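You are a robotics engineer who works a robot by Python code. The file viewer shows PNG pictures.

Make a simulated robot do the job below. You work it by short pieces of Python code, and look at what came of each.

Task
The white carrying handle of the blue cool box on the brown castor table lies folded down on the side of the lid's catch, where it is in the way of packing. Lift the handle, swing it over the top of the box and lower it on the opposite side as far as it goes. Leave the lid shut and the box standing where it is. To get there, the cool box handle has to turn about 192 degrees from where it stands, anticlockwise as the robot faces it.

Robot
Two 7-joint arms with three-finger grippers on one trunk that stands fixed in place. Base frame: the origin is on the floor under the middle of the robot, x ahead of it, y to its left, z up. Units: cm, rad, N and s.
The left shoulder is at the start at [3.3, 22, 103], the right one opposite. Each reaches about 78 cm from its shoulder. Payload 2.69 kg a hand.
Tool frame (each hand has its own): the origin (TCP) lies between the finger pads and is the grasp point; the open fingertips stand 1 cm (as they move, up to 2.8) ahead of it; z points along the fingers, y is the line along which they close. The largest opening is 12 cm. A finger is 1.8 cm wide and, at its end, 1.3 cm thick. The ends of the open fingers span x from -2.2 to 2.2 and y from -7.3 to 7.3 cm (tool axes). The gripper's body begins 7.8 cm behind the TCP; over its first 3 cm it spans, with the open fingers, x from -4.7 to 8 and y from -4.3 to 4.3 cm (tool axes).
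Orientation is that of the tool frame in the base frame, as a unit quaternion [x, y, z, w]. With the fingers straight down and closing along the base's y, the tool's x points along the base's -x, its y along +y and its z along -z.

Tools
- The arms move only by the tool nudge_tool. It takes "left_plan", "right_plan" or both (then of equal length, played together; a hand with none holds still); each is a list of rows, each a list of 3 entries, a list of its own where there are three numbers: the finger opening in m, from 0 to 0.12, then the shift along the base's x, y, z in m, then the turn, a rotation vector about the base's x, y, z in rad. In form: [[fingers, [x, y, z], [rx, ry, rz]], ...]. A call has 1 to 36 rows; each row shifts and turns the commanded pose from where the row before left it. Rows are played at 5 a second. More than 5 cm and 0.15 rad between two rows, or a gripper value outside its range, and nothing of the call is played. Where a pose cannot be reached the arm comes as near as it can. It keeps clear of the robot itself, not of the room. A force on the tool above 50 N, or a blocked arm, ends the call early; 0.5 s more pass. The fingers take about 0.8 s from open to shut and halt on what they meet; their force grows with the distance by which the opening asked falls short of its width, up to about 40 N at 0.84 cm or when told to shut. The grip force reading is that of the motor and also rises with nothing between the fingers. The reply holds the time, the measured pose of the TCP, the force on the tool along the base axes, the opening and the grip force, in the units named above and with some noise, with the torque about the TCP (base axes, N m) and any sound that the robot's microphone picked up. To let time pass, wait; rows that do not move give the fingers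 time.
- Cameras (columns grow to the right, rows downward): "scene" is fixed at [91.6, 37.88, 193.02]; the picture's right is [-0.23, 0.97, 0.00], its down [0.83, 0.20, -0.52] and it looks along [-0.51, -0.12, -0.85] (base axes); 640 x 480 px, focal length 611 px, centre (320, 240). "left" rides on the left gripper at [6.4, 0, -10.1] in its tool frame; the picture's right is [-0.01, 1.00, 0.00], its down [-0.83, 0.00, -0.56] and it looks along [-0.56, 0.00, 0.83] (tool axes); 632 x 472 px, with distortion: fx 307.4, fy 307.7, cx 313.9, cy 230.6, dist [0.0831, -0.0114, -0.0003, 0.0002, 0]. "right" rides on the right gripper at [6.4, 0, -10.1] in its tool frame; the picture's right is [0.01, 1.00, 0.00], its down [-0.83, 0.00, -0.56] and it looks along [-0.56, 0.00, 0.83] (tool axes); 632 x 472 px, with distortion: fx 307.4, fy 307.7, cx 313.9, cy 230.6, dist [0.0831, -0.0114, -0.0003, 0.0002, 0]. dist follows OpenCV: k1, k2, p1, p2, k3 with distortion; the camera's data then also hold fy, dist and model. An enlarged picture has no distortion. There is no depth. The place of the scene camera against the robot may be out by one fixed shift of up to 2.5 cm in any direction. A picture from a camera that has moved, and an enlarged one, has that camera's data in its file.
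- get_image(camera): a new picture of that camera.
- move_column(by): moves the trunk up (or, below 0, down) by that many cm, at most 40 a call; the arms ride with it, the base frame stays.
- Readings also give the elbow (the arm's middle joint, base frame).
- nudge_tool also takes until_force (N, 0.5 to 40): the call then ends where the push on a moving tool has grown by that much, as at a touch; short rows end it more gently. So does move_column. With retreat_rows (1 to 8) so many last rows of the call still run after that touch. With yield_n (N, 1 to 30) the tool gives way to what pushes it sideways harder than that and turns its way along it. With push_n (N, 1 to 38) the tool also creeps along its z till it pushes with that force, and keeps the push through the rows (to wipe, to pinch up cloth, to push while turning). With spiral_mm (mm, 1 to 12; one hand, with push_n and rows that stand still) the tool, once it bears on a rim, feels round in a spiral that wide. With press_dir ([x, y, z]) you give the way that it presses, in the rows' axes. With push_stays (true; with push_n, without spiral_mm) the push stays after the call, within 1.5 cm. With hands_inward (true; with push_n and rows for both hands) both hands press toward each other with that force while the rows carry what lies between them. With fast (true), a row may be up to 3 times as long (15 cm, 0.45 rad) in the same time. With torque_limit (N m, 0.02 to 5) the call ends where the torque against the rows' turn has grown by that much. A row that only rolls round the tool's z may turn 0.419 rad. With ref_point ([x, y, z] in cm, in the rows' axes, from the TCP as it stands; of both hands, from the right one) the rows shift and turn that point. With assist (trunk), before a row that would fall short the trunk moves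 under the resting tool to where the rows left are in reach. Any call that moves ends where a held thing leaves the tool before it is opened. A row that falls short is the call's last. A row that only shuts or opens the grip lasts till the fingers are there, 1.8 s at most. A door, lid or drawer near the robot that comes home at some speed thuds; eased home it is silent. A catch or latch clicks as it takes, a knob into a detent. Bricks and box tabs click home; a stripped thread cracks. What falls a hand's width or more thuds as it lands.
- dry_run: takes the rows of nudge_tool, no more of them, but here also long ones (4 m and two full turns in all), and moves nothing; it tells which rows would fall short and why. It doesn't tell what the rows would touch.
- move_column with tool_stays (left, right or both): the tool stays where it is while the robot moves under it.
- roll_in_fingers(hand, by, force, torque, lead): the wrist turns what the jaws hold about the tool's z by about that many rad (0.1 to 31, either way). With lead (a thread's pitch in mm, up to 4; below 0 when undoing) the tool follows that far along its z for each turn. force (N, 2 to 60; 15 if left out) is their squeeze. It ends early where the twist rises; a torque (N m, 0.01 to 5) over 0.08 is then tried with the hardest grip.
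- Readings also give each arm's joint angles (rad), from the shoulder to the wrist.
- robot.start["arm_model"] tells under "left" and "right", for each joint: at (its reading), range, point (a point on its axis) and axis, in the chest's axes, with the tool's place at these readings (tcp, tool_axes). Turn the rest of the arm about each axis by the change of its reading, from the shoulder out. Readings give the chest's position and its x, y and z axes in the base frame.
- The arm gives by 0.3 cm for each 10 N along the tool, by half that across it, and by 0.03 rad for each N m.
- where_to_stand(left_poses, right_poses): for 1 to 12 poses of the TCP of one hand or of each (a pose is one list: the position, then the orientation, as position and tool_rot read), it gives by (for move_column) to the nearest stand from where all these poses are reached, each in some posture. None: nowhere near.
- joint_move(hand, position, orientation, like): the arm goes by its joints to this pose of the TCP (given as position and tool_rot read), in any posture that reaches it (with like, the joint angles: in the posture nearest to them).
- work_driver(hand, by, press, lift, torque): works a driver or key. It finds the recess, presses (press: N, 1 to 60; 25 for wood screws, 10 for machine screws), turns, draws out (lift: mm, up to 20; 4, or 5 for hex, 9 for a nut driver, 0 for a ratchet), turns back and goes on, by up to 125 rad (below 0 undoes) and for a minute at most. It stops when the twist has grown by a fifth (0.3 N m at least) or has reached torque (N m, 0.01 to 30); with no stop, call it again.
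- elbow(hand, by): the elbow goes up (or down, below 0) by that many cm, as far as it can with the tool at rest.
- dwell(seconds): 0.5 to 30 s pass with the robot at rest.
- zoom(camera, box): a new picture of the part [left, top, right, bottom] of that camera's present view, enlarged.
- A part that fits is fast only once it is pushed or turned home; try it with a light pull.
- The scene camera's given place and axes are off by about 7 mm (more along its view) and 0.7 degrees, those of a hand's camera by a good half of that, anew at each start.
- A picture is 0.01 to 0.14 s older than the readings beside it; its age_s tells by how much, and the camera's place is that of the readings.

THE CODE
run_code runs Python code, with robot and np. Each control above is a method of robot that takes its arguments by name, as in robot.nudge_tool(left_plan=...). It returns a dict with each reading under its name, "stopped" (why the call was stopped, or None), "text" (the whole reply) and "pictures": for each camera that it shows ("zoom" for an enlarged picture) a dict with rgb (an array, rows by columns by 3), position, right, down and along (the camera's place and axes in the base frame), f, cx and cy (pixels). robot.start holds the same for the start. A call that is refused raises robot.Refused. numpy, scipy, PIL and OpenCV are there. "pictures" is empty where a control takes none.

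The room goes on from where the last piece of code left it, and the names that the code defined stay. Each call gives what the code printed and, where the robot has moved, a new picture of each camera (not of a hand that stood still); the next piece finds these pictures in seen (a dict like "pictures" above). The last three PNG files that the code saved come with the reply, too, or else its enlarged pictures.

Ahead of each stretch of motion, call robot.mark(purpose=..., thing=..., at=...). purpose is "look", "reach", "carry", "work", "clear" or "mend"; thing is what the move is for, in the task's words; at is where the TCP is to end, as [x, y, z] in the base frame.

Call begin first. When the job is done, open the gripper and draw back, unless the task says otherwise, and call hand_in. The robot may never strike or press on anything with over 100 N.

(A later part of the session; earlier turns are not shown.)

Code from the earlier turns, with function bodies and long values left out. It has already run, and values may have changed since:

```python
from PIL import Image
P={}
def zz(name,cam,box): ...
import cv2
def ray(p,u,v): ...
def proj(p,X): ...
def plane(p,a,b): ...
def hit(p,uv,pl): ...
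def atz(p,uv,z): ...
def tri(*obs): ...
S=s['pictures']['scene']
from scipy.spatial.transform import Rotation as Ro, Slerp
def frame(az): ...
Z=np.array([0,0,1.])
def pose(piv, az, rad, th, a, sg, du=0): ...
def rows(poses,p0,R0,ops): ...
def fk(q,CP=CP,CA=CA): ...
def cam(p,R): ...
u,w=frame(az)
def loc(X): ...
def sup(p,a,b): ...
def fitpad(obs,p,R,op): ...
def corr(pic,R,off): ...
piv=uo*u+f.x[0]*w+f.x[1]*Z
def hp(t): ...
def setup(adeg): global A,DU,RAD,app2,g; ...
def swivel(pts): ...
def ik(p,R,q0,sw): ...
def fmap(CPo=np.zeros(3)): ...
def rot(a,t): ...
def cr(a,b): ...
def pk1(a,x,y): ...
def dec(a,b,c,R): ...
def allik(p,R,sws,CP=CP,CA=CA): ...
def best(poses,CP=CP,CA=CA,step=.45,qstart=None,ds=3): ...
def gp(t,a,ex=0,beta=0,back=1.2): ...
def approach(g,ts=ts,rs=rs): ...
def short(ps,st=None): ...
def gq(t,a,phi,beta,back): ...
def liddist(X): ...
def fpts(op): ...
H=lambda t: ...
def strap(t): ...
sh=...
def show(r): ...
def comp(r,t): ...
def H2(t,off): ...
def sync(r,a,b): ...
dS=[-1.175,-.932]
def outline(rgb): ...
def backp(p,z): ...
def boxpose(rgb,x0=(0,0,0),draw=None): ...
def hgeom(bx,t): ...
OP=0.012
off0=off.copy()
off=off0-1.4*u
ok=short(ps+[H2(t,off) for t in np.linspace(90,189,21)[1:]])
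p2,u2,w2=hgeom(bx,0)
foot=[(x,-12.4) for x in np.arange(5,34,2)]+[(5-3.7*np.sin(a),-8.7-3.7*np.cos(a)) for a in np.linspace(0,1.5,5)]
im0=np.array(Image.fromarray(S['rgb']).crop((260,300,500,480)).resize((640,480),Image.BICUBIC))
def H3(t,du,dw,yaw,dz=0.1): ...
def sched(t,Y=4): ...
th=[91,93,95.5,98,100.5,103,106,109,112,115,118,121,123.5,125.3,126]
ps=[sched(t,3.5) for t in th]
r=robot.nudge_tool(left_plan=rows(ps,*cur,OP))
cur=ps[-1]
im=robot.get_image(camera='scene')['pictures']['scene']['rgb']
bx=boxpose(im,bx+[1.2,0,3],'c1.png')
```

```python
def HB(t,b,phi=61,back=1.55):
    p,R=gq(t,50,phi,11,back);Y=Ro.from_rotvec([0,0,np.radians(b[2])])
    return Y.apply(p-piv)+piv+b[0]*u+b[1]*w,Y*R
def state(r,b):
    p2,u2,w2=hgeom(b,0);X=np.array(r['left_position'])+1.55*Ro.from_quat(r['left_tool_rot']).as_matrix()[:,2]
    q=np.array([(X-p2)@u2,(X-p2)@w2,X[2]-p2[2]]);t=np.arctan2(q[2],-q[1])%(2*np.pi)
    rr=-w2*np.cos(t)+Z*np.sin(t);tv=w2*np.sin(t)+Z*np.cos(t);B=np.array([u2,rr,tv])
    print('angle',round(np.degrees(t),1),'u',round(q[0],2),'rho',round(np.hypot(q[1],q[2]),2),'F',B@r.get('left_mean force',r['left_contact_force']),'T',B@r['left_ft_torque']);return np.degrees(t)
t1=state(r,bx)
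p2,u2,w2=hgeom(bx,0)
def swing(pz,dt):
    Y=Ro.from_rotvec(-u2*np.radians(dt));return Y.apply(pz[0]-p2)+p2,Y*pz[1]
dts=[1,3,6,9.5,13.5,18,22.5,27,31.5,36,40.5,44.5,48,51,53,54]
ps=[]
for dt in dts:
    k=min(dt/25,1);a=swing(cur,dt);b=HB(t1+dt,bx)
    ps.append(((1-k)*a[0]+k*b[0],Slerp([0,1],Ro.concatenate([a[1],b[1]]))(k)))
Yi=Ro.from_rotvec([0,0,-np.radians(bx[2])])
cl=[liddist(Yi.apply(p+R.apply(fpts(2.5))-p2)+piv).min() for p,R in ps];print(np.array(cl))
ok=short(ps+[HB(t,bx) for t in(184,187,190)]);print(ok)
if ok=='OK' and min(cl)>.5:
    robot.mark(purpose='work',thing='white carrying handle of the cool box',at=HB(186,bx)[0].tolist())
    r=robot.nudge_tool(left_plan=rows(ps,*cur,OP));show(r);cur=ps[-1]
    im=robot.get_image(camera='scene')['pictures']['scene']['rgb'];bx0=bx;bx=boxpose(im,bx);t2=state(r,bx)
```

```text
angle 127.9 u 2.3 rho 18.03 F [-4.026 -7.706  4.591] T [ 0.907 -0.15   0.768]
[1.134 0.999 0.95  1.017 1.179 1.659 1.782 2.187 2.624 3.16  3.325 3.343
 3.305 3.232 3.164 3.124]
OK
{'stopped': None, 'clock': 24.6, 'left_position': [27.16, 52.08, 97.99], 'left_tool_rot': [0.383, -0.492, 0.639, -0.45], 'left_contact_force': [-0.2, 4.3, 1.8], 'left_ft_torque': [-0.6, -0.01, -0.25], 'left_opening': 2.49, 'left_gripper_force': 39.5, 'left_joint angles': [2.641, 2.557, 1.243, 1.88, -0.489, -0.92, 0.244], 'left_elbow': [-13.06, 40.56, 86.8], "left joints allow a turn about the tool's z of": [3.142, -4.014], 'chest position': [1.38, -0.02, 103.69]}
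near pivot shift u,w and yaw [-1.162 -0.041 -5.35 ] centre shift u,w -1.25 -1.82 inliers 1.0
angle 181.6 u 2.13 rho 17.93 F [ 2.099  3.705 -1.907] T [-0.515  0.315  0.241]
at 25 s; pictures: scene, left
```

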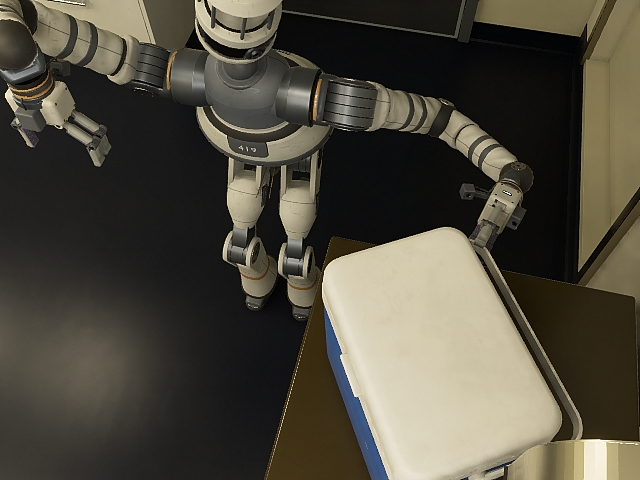

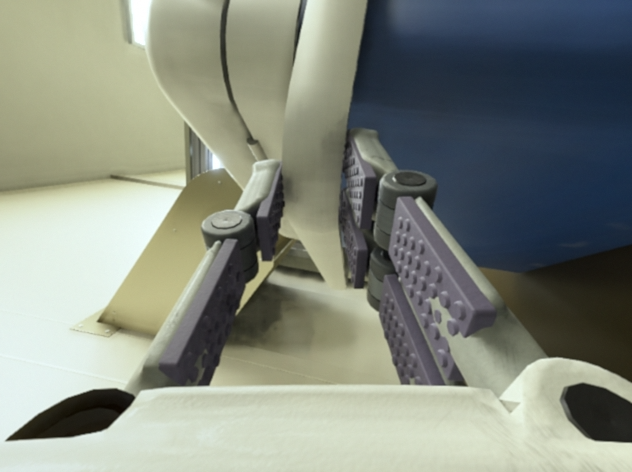

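```python
p2,u2,w2=hgeom(bx,0)
ps=[swing(cur,dt) for dt in np.arange(1.5,10.6,1.5)]
ok=short(ps);print(ok)
if ok=='OK':
    r=robot.nudge_tool(left_plan=rows(ps,*cur,OP),until_force=7);show(r);print(r['text'][-300:])
    allp=[cur]+ps
    cands=[sync(r,a,b)[0] for a,b in zip(allp,allp[1:])];cur=min(cands,key=lambda c:np.linalg.norm(c[0]-r['left_position']))
    im=robot.get_image(camera='scene')['pictures']['scene']['rgb'];bx=boxpose(im,bx);t2=state(r,bx)
```

```text
OK
{'stopped': "stopped in row 5 (left hand): the force on the tool changed by as much as was asked; the commanded pose now lies on the row's line, as far along as the tool got", 'clock': 26.2, 'left_position': [27.1, 51.9, 96.74], 'left_tool_rot': [0.387, -0.456, 0.663, -0.449], 'left_contact_force': [-1.4, 1.5, -0.4], 'left_ft_torque': [-0.2, 0.13, 0.22], 'left_opening': 2.54, 'left_gripper_force': 39.8, 'left_joint angles': [2.581, 2.564, 1.148, 1.869, -0.302, -0.873, 0.077], 'left_elbow': [-13.91, 39.79, 87.57], "left joints allow a turn about the tool's z of": [2.967, -4.014], 'chest position': [1.41, -0.06, 103.74]}
up): [-39.5, 4.3]
chest position: [1.41, -0.06, 103.74]
chest axes: [[0.9501, 0.0, -0.3118], [0.0, 1.0, -0.0001], [0.3118, 0.0001, 0.9501]]
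stopped in row 5 (left hand): the force on the tool changed by as much as was asked; the commanded pose now lies on the row's line, as far along as the tool got
near pivot shift u,w and yaw [-1.168 -0.037 -5.362] centre shift u,w -1.25 -1.82 inliers 1.0
angle 185.3 u 2.0 rho 17.92 F [-0.398  2.041  0.211] T [-0.101  0.194 -0.239]
at 26 s; pictures: scene, left
```

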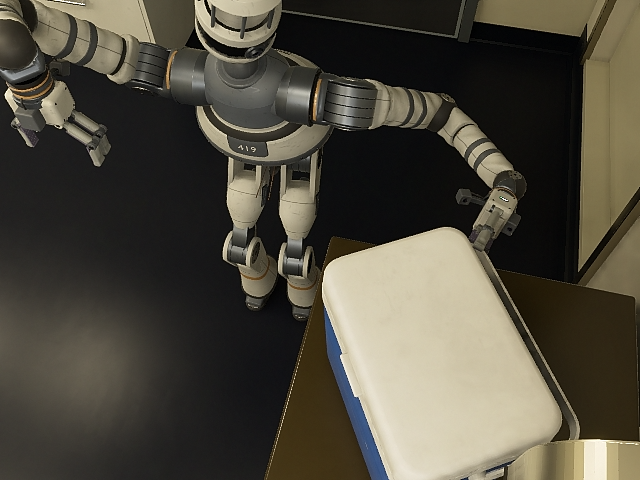

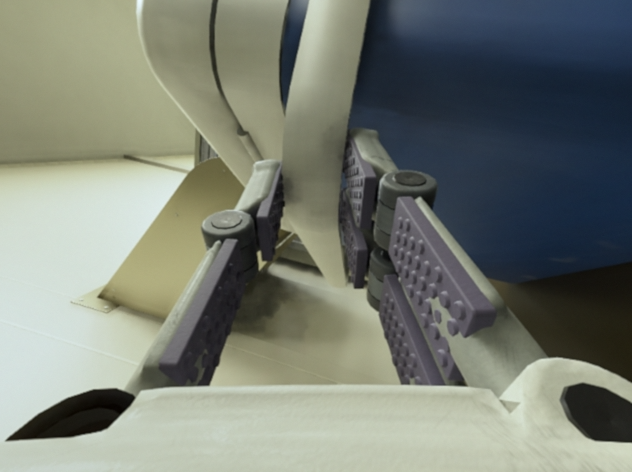

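```python
from scipy.optimize import minimize_scalar
def simu(cpt,disp,b,tq=0,hyaw=0,n=20,feet=((3,10.5),(3,-10.5),(35,10.5),(35,-10.5))):
    b=np.array(b,float);F=np.array(feet,float);cpt=np.array(cpt,float)
    for i in range(n):
        a=np.radians(b[2]);Rz=np.array([[np.cos(a),-np.sin(a)],[np.sin(a),np.cos(a)]]);rel=(F-cpt)@Rz.T;d=np.array(disp)/n
        cost=lambda om:np.linalg.norm(d+om*np.stack([-rel[:,1],rel[:,0]],1),axis=1).mean()+tq*abs(om-np.radians(hyaw)/n)
        om=minimize_scalar(cost,bounds=(-.05,.05),method='bounded',options=dict(xatol=1e-7)).x
        r0=-Rz@cpt;b[:2]+=d+om*np.array([-r0[1],r0[0]]);b[2]+=np.degrees(om)
    a=np.radians(b[2]);return np.r_[b[:2]+19.1*np.array([np.cos(a)-1,np.sin(a)]),b[2]]
def want(c,b):
    a=np.radians(b[2]);Rz=np.array([[np.cos(a),-np.sin(a)],[np.sin(a),np.cos(a)]]);return np.array(c)-(Rz@c+b[:2])
for c in((16,-12.4),(19,-12.4),(22,-12.4)):print('push',c,want(c,bx),simu(c,want(c,bx),bx))
for c in((20,18.3),(24,18.3),(30,18.3)):print('pull',c,want(c,bx),simu(c,want(c,bx),bx,4,5.4))
p2,u2,w2=hgeom(bx,0)
# route to a push on the catch side
def Rtool(azd,pitch,roll):
    a,p=np.radians([azd,pitch]);z=np.array([np.cos(a)*np.cos(p),np.sin(a)*np.cos(p),-np.sin(p)]);x=np.array([-np.sin(a),np.cos(a),0])
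    return Ro.from_matrix(np.stack([x,np.cross(z,x),z],1))*Ro.from_rotvec([0,0,np.radians(roll)])
zt=cur[1].as_matrix()[:,2];print(cur[1].as_matrix())
ret=(cur[0]-5*(0.6*u2-0.6*w2),cur[1])
cp=p2+19*u2-12.4*w2-7*Z
Rp=Rtool(78,20,0);pp=(cp-Rp.apply([2.2,0,2.8])-3*Rp.as_matrix()[:,2],Rp);print(cp,pp[0])
def Hout(t,k=5):p,R=HB(t,bx);return p-k*R.as_matrix()[:,2],R
route=[ret]+[Hout(t) for t in np.linspace(175,25,16)]+[pp,(pp[0]+[0,6,0],Rp)]
print(short(route))
for uu in(18,21,24,27):
    g2=(cur[0]+(uu-2)*u2+.45*w2,cur[1]);Y=Ro.from_rotvec([0,0,np.radians(5.4)]);d=want((uu,18.3),bx)
    print(uu,short([g2,(g2[0]+d[0]*u+d[1]*w,Y*g2[1])]))
```

```text
push (16, -12.4) [2.396 1.478] [ 0.168 -0.042 -0.788]
push (19, -12.4) [2.409 1.758] [-0.031  0.003  0.122]
push (22, -12.4) [2.423 2.039] [-0.105 -0.02   0.46 ]
pull (20, 18.3) [-0.455  1.986] [-0.92   0.068 -2.883]
pull (24, 18.3) [-0.437  2.36 ] [-0.617  0.174 -1.932]
pull (30, 18.3) [-0.411  2.921] [-0.192  0.11  -0.586]
[[-0.303  0.231  0.925]
 [-0.951 -0.135 -0.278]
 [ 0.061 -0.964  0.26 ]]
[58.93  34.778 91.85 ] [59.948 28.99  93.834]
row 8, 9, 10, 11, 12, 13, 14, 15, 16, 17, 18, 19 (row 8: joint 2, 3 at its end; short by 2.2 cm and 0.087 rad
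18 OK
21 OK
24 OK
27 OK
at 26 s; pictures: scene
```

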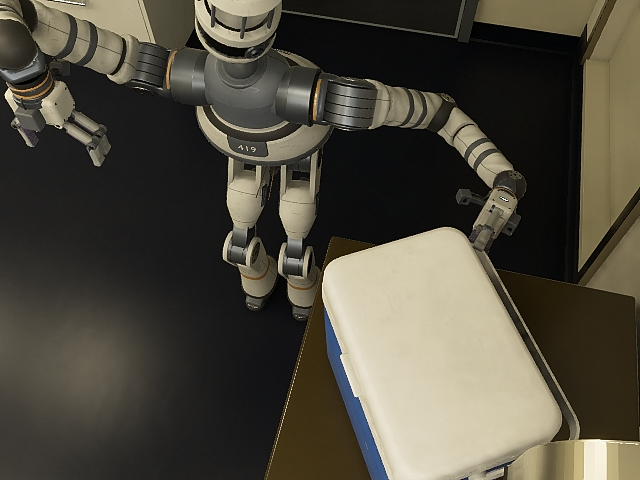

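```python
SL=24.0
g2=(cur[0]+SL*u2,cur[1]);d=want((SL+1.65,18.3),bx);Y=Ro.from_rotvec([0,0,np.radians(7)])
for p,R in(g2,(g2[0]+d[0]*u+d[1]*w,Y*g2[1])):
    Q,so=allik(p,R,np.radians([60,90,120]));print(np.linalg.norm(p-22*R.as_matrix()[:,2]-[3.3,22,103.1]),Q[:1,3],[loc(fk(q)[2][3]) for q in Q[::4]])
ks=[0,.03,.1,.2,.33,.47,.61,.74,.85,.94,.985,1]
ps=[(cur[0]+k*SL*u2,cur[1]) for k in ks]
ok=short(ps+[(g2[0]+d[0]*u+d[1]*w,Y*g2[1])]);print(ok)
if ok=='OK':
    robot.mark(purpose='mend',thing='cool box handle, to draw the box back to its place',at=g2[0].tolist())
    r=robot.nudge_tool(left_plan=rows(ps,*cur,0.052));show(r);cur=ps[-1]
    im=robot.get_image(camera='scene')['pictures']['scene']['rgb'];bx=boxpose(im,bx);state(r,bx)
    zz('k1','scene',[490,300,590,375])
    zz('k2','left',[150,30,480,330])
    c=corr(P['k2'],cur[1],[-.63,.05,.1]);im=P['k2']['rgb'].copy()
    th=np.radians(186);rr=-w2*np.cos(th)+Z*np.sin(th);tv=w2*np.sin(th)+Z*np.cos(th)
    for uu in np.arange(14,34.1,2):
        for k in(-1.2,1.2):
            x,y=proj(c,p2+uu*u2+18.62*rr+k*tv)[0];cv2.circle(im,(int(x),int(y)),3,(255,0,0),-1)
    Image.fromarray(im).save('k2.png')
```

```text
55.298531000302354 [0.587] [array([-11.828,  26.208,   0.586]), array([-12.674,  26.591,  -2.041]), array([-12.875,  25.683,  -4.668])]
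53.582760019962215 [0.831] [array([-14.218,  29.333,   2.178]), array([-15.631,  29.888,  -2.058]), array([-15.931,  28.398,  -6.292])]
OK
{'stopped': None, 'clock': 30.4, 'left_position': [47.62, 64.33, 96.66], 'left_tool_rot': [0.38, -0.458, 0.667, -0.449], 'left_contact_force': [-1.0, -0.7, 0.1], 'left_ft_torque': [0.03, 0.02, 0.02], 'left_opening': 5.2, 'left_gripper_force': 0.0, 'left_joint angles': [1.932, 1.203, 0.311, 0.555, 1.569, -1.47, -0.468], 'left_elbow': [14.78, 48.86, 100.89], "left joints allow a turn about the tool's z of": [2.443, -3.491], 'chest position': [1.39, 0.01, 103.69]}
near pivot shift u,w and yaw [-1.168 -0.036 -5.362] centre shift u,w -1.25 -1.82 inliers 1.0
angle 185.6 u 25.97 rho 17.65 F [-1.219 -0.077 -0.093] T [ 0.036 -0.001 -0.02 ]
k1 {'f': 3909.8, 'cx': -1088.0, 'cy': -384.0} (480, 640, 3)
k2 {'f': 496.2, 'cx': 314.3, 'cy': 313.3} (472, 632, 3)
at 30 s; pictures: scene, left, k1.png, k2.png
```

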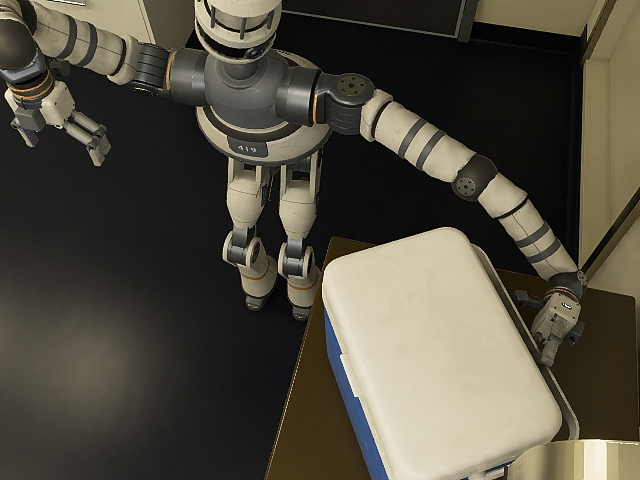

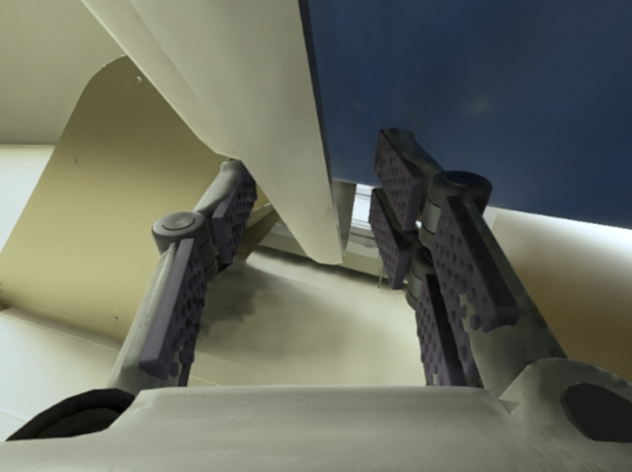

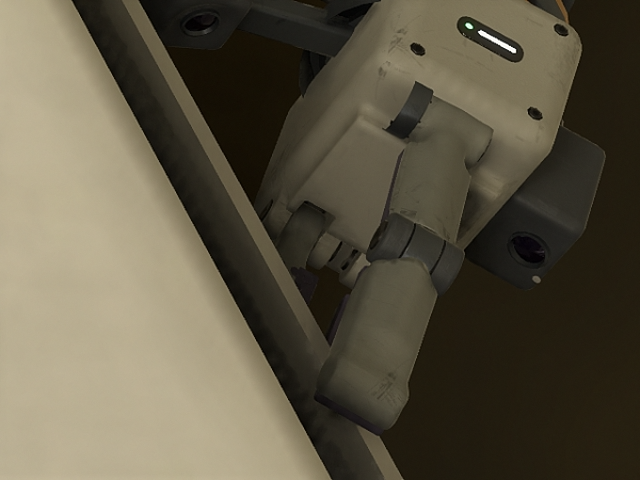

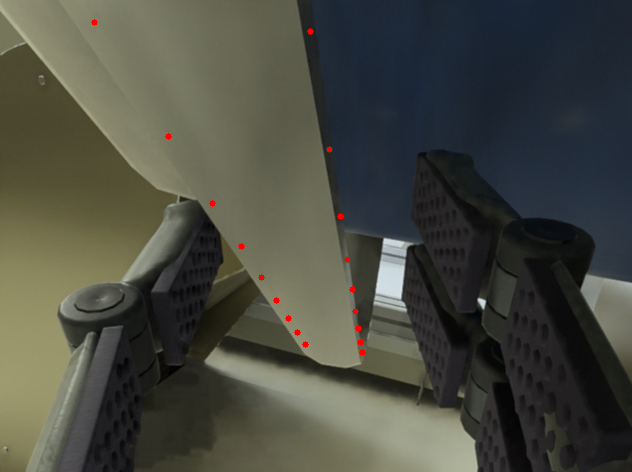

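```python
gp_=cur[0]+1.0*cur[1].as_matrix()[:,2]
ps=[]
for k in(0,.05,.17,.35,.55,.74,.89,.97,1):
    Y=Ro.from_rotvec([0,0,np.radians(6.5*k)]);ps.append((gp_+Y.apply(cur[0]-gp_)+k*(-0.15*u+2.8*w),Y*cur[1]))
ok=short(ps);print(ok)
if ok=='OK':
    robot.mark(purpose='mend',thing='cool box, drawn back to its place by the handle',at=ps[-1][0].tolist())
    r=robot.nudge_tool(left_plan=rows(ps,*cur,0.012));show(r);cur=ps[-1]
    im=robot.get_image(camera='scene')['pictures']['scene']['rgb'];bx=boxpose(im,(-.3,.5,-1.5),'c1.png');state(r,bx)
```

```text
OK
{'stopped': None, 'clock': 32.9, 'left_position': [45.79, 66.03, 96.85], 'left_tool_rot': [0.413, -0.439, 0.647, -0.468], 'left_contact_force': [1.1, -9.9, 10.7], 'left_ft_torque': [-0.98, 1.21, -0.53], 'left_opening': 2.68, 'left_gripper_force': 39.9, 'left_joint angles': [2.185, 1.307, 0.227, 0.731, 1.447, -1.351, -0.541], 'left_elbow': [12.18, 49.96, 102.86], "left joints allow a turn about the tool's z of": [2.269, -3.491], 'chest position': [1.28, -0.13, 103.73]}
near pivot shift u,w and yaw [ 0.253 -0.086 -0.126] centre shift u,w 0.25 -0.13 inliers 0.97
angle 185.1 u 25.72 rho 17.78 F [-5.091 -9.476 -9.899] T [-0.052  1.597  0.39 ]
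at 33 s; pictures: scene, left, c1.png
```

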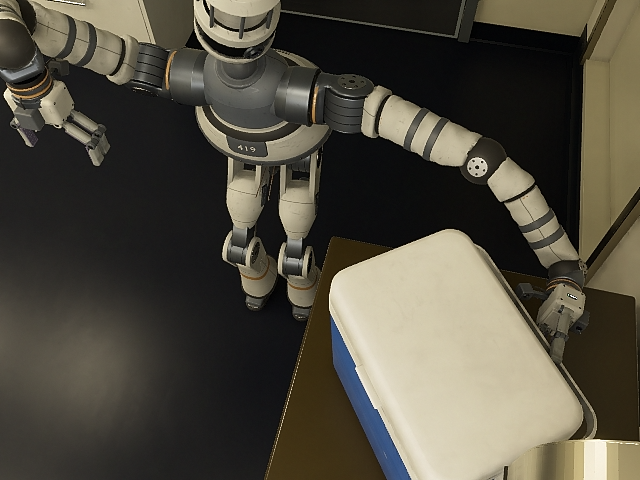

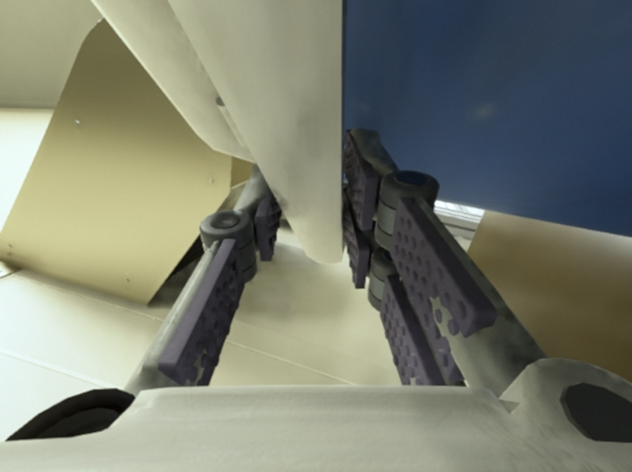

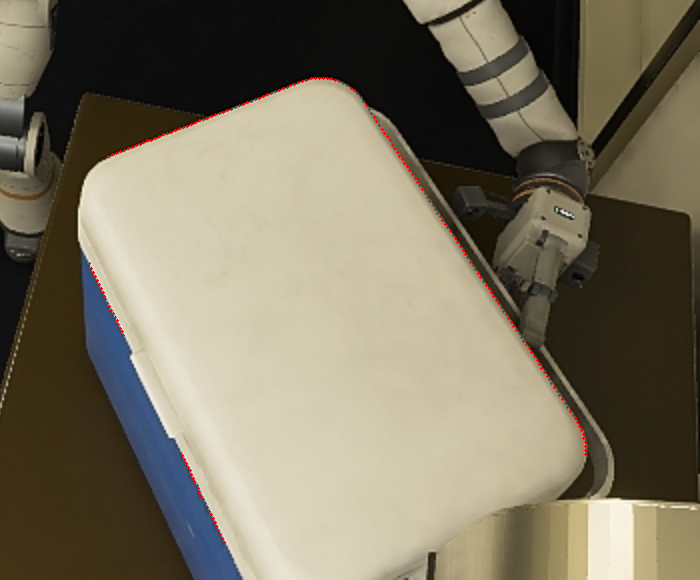

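```python
D=np.array([-13.5,3.8,0.3])
ks=[0,.05,.17,.34,.53,.72,.87,.97,1];ops=[.06,.06,.06,.07,.08,.09,.10,.11,.12]
ps=[(cur[0]+k*D,cur[1]) for k in ks]
ok=short(ps);print(ok)
if ok=='OK':
    robot.mark(purpose='clear',thing='white carrying handle of the cool box',at=ps[-1][0].tolist())
    r=robot.nudge_tool(left_plan=rows(ps,*cur,ops));print(r['text']);cur=ps[-1]
    im=robot.get_image(camera='scene')['pictures']['scene']['rgb'];bx=boxpose(im,(0.2,0,0))
    Image.fromarray(np.clip(np.abs(im.astype(int)-S['rgb'])*3,0,255).astype(np.uint8)).save('diff.png')
    zz('e1','scene',[290,360,450,480])
    p2,u2,w2=hgeom(bx,0)
    pic=robot.get_image(camera='left')['pictures']['left'];c=corr(pic,cur[1],[-.63,.05,.1]);im=pic['rgb'].copy()
    th=np.radians(186);rr=-w2*np.cos(th)+Z*np.sin(th);tv=w2*np.sin(th)+Z*np.cos(th)
    for uu in np.arange(8,34.1,2):
        for k in(-1.2,1.2):
            x,y=proj(c,p2+uu*u2+18.62*rr+k*tv)[0];cv2.circle(im,(int(x),int(y)),2,(255,0,0),-1)
    Image.fromarray(im).save('e2.png')
```

```text
OK
clock: 35.6
left_position: [32.37, 70.31, 96.96]
left_tool_rot: [0.406, -0.436, 0.638, -0.487]
left_contact_force: [0.3, -0.7, -0.2]
left_ft_torque: [-0.04, -0.02, 0.01]
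left_opening: 12.0
left_gripper_force: 0.0
left_joint angles: [2.44, 1.813, 0.698, 0.785, 0.572, -1.302, -0.344]
left_elbow: [-0.4, 50.95, 98.37]
right_position: [34.51, -22.07, 113.72]
right_tool_rot: [0.001, 1.0, 0.0, 0.0]
right_contact_force: [-0.1, -0.9, -0.3]
right_ft_torque: [0.04, 0.01, 0.01]
right_opening: 12.01
right_gripper_force: 0.0
right_joint angles: [2.941, 0.672, 1.19, 1.485, -0.794, -1.955, 0.81]
right_elbow: [16.7, -38.29, 123.74]
left joints allow a turn about the tool's z of: [2.793, -3.491]
trunk travel left (down, up): [-39.6, 4.2]
chest position: [1.27, -0.01, 103.79]
chest axes: [[0.95, 0.0, -0.3123], [0.0, 1.0, 0.0], [0.3123, 0.0, 0.95]]
near pivot shift u,w and yaw [ 0.24  -0.125 -0.03 ] centre shift u,w 0.24 -0.13 inliers 0.97
e1 {'f': 2443.6, 'cx': 120.0, 'cy': -480.0} (480, 640, 3)
at 36 s; pictures: scene, left, diff.png, e1.png, e2.png
```

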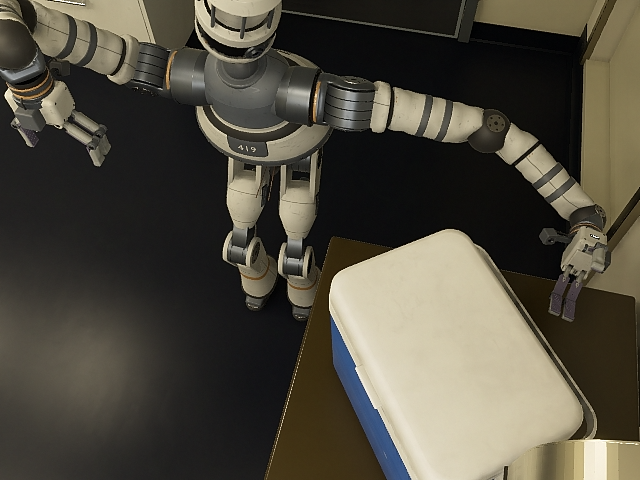

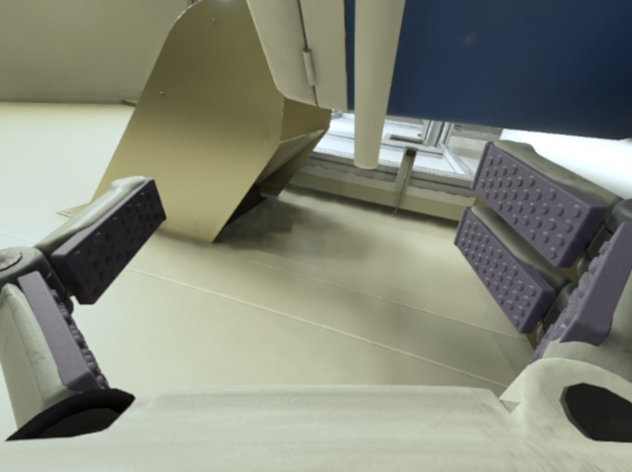

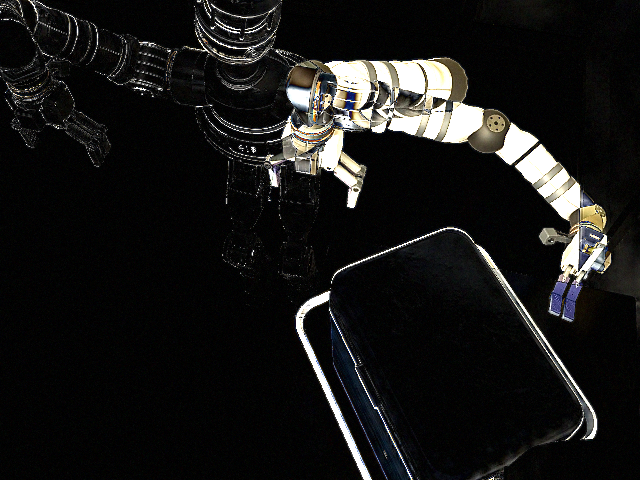

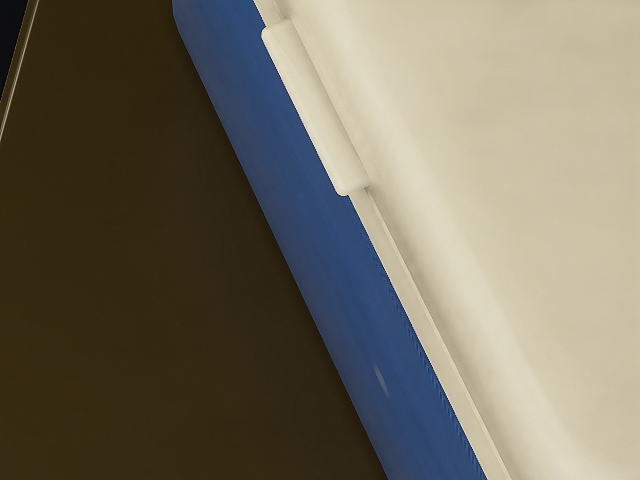

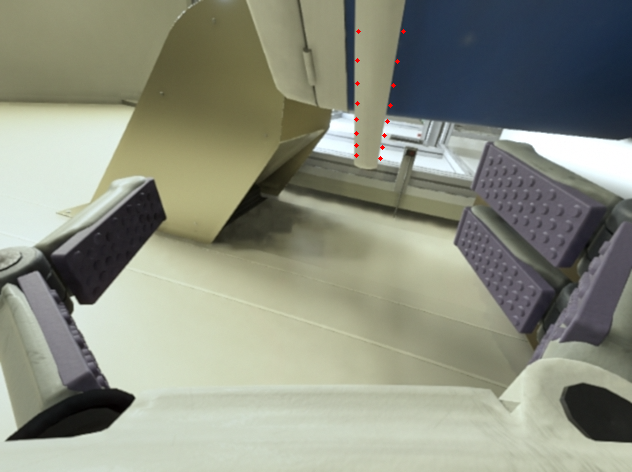

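Request:
hand_in()

```text
Handed in.
```

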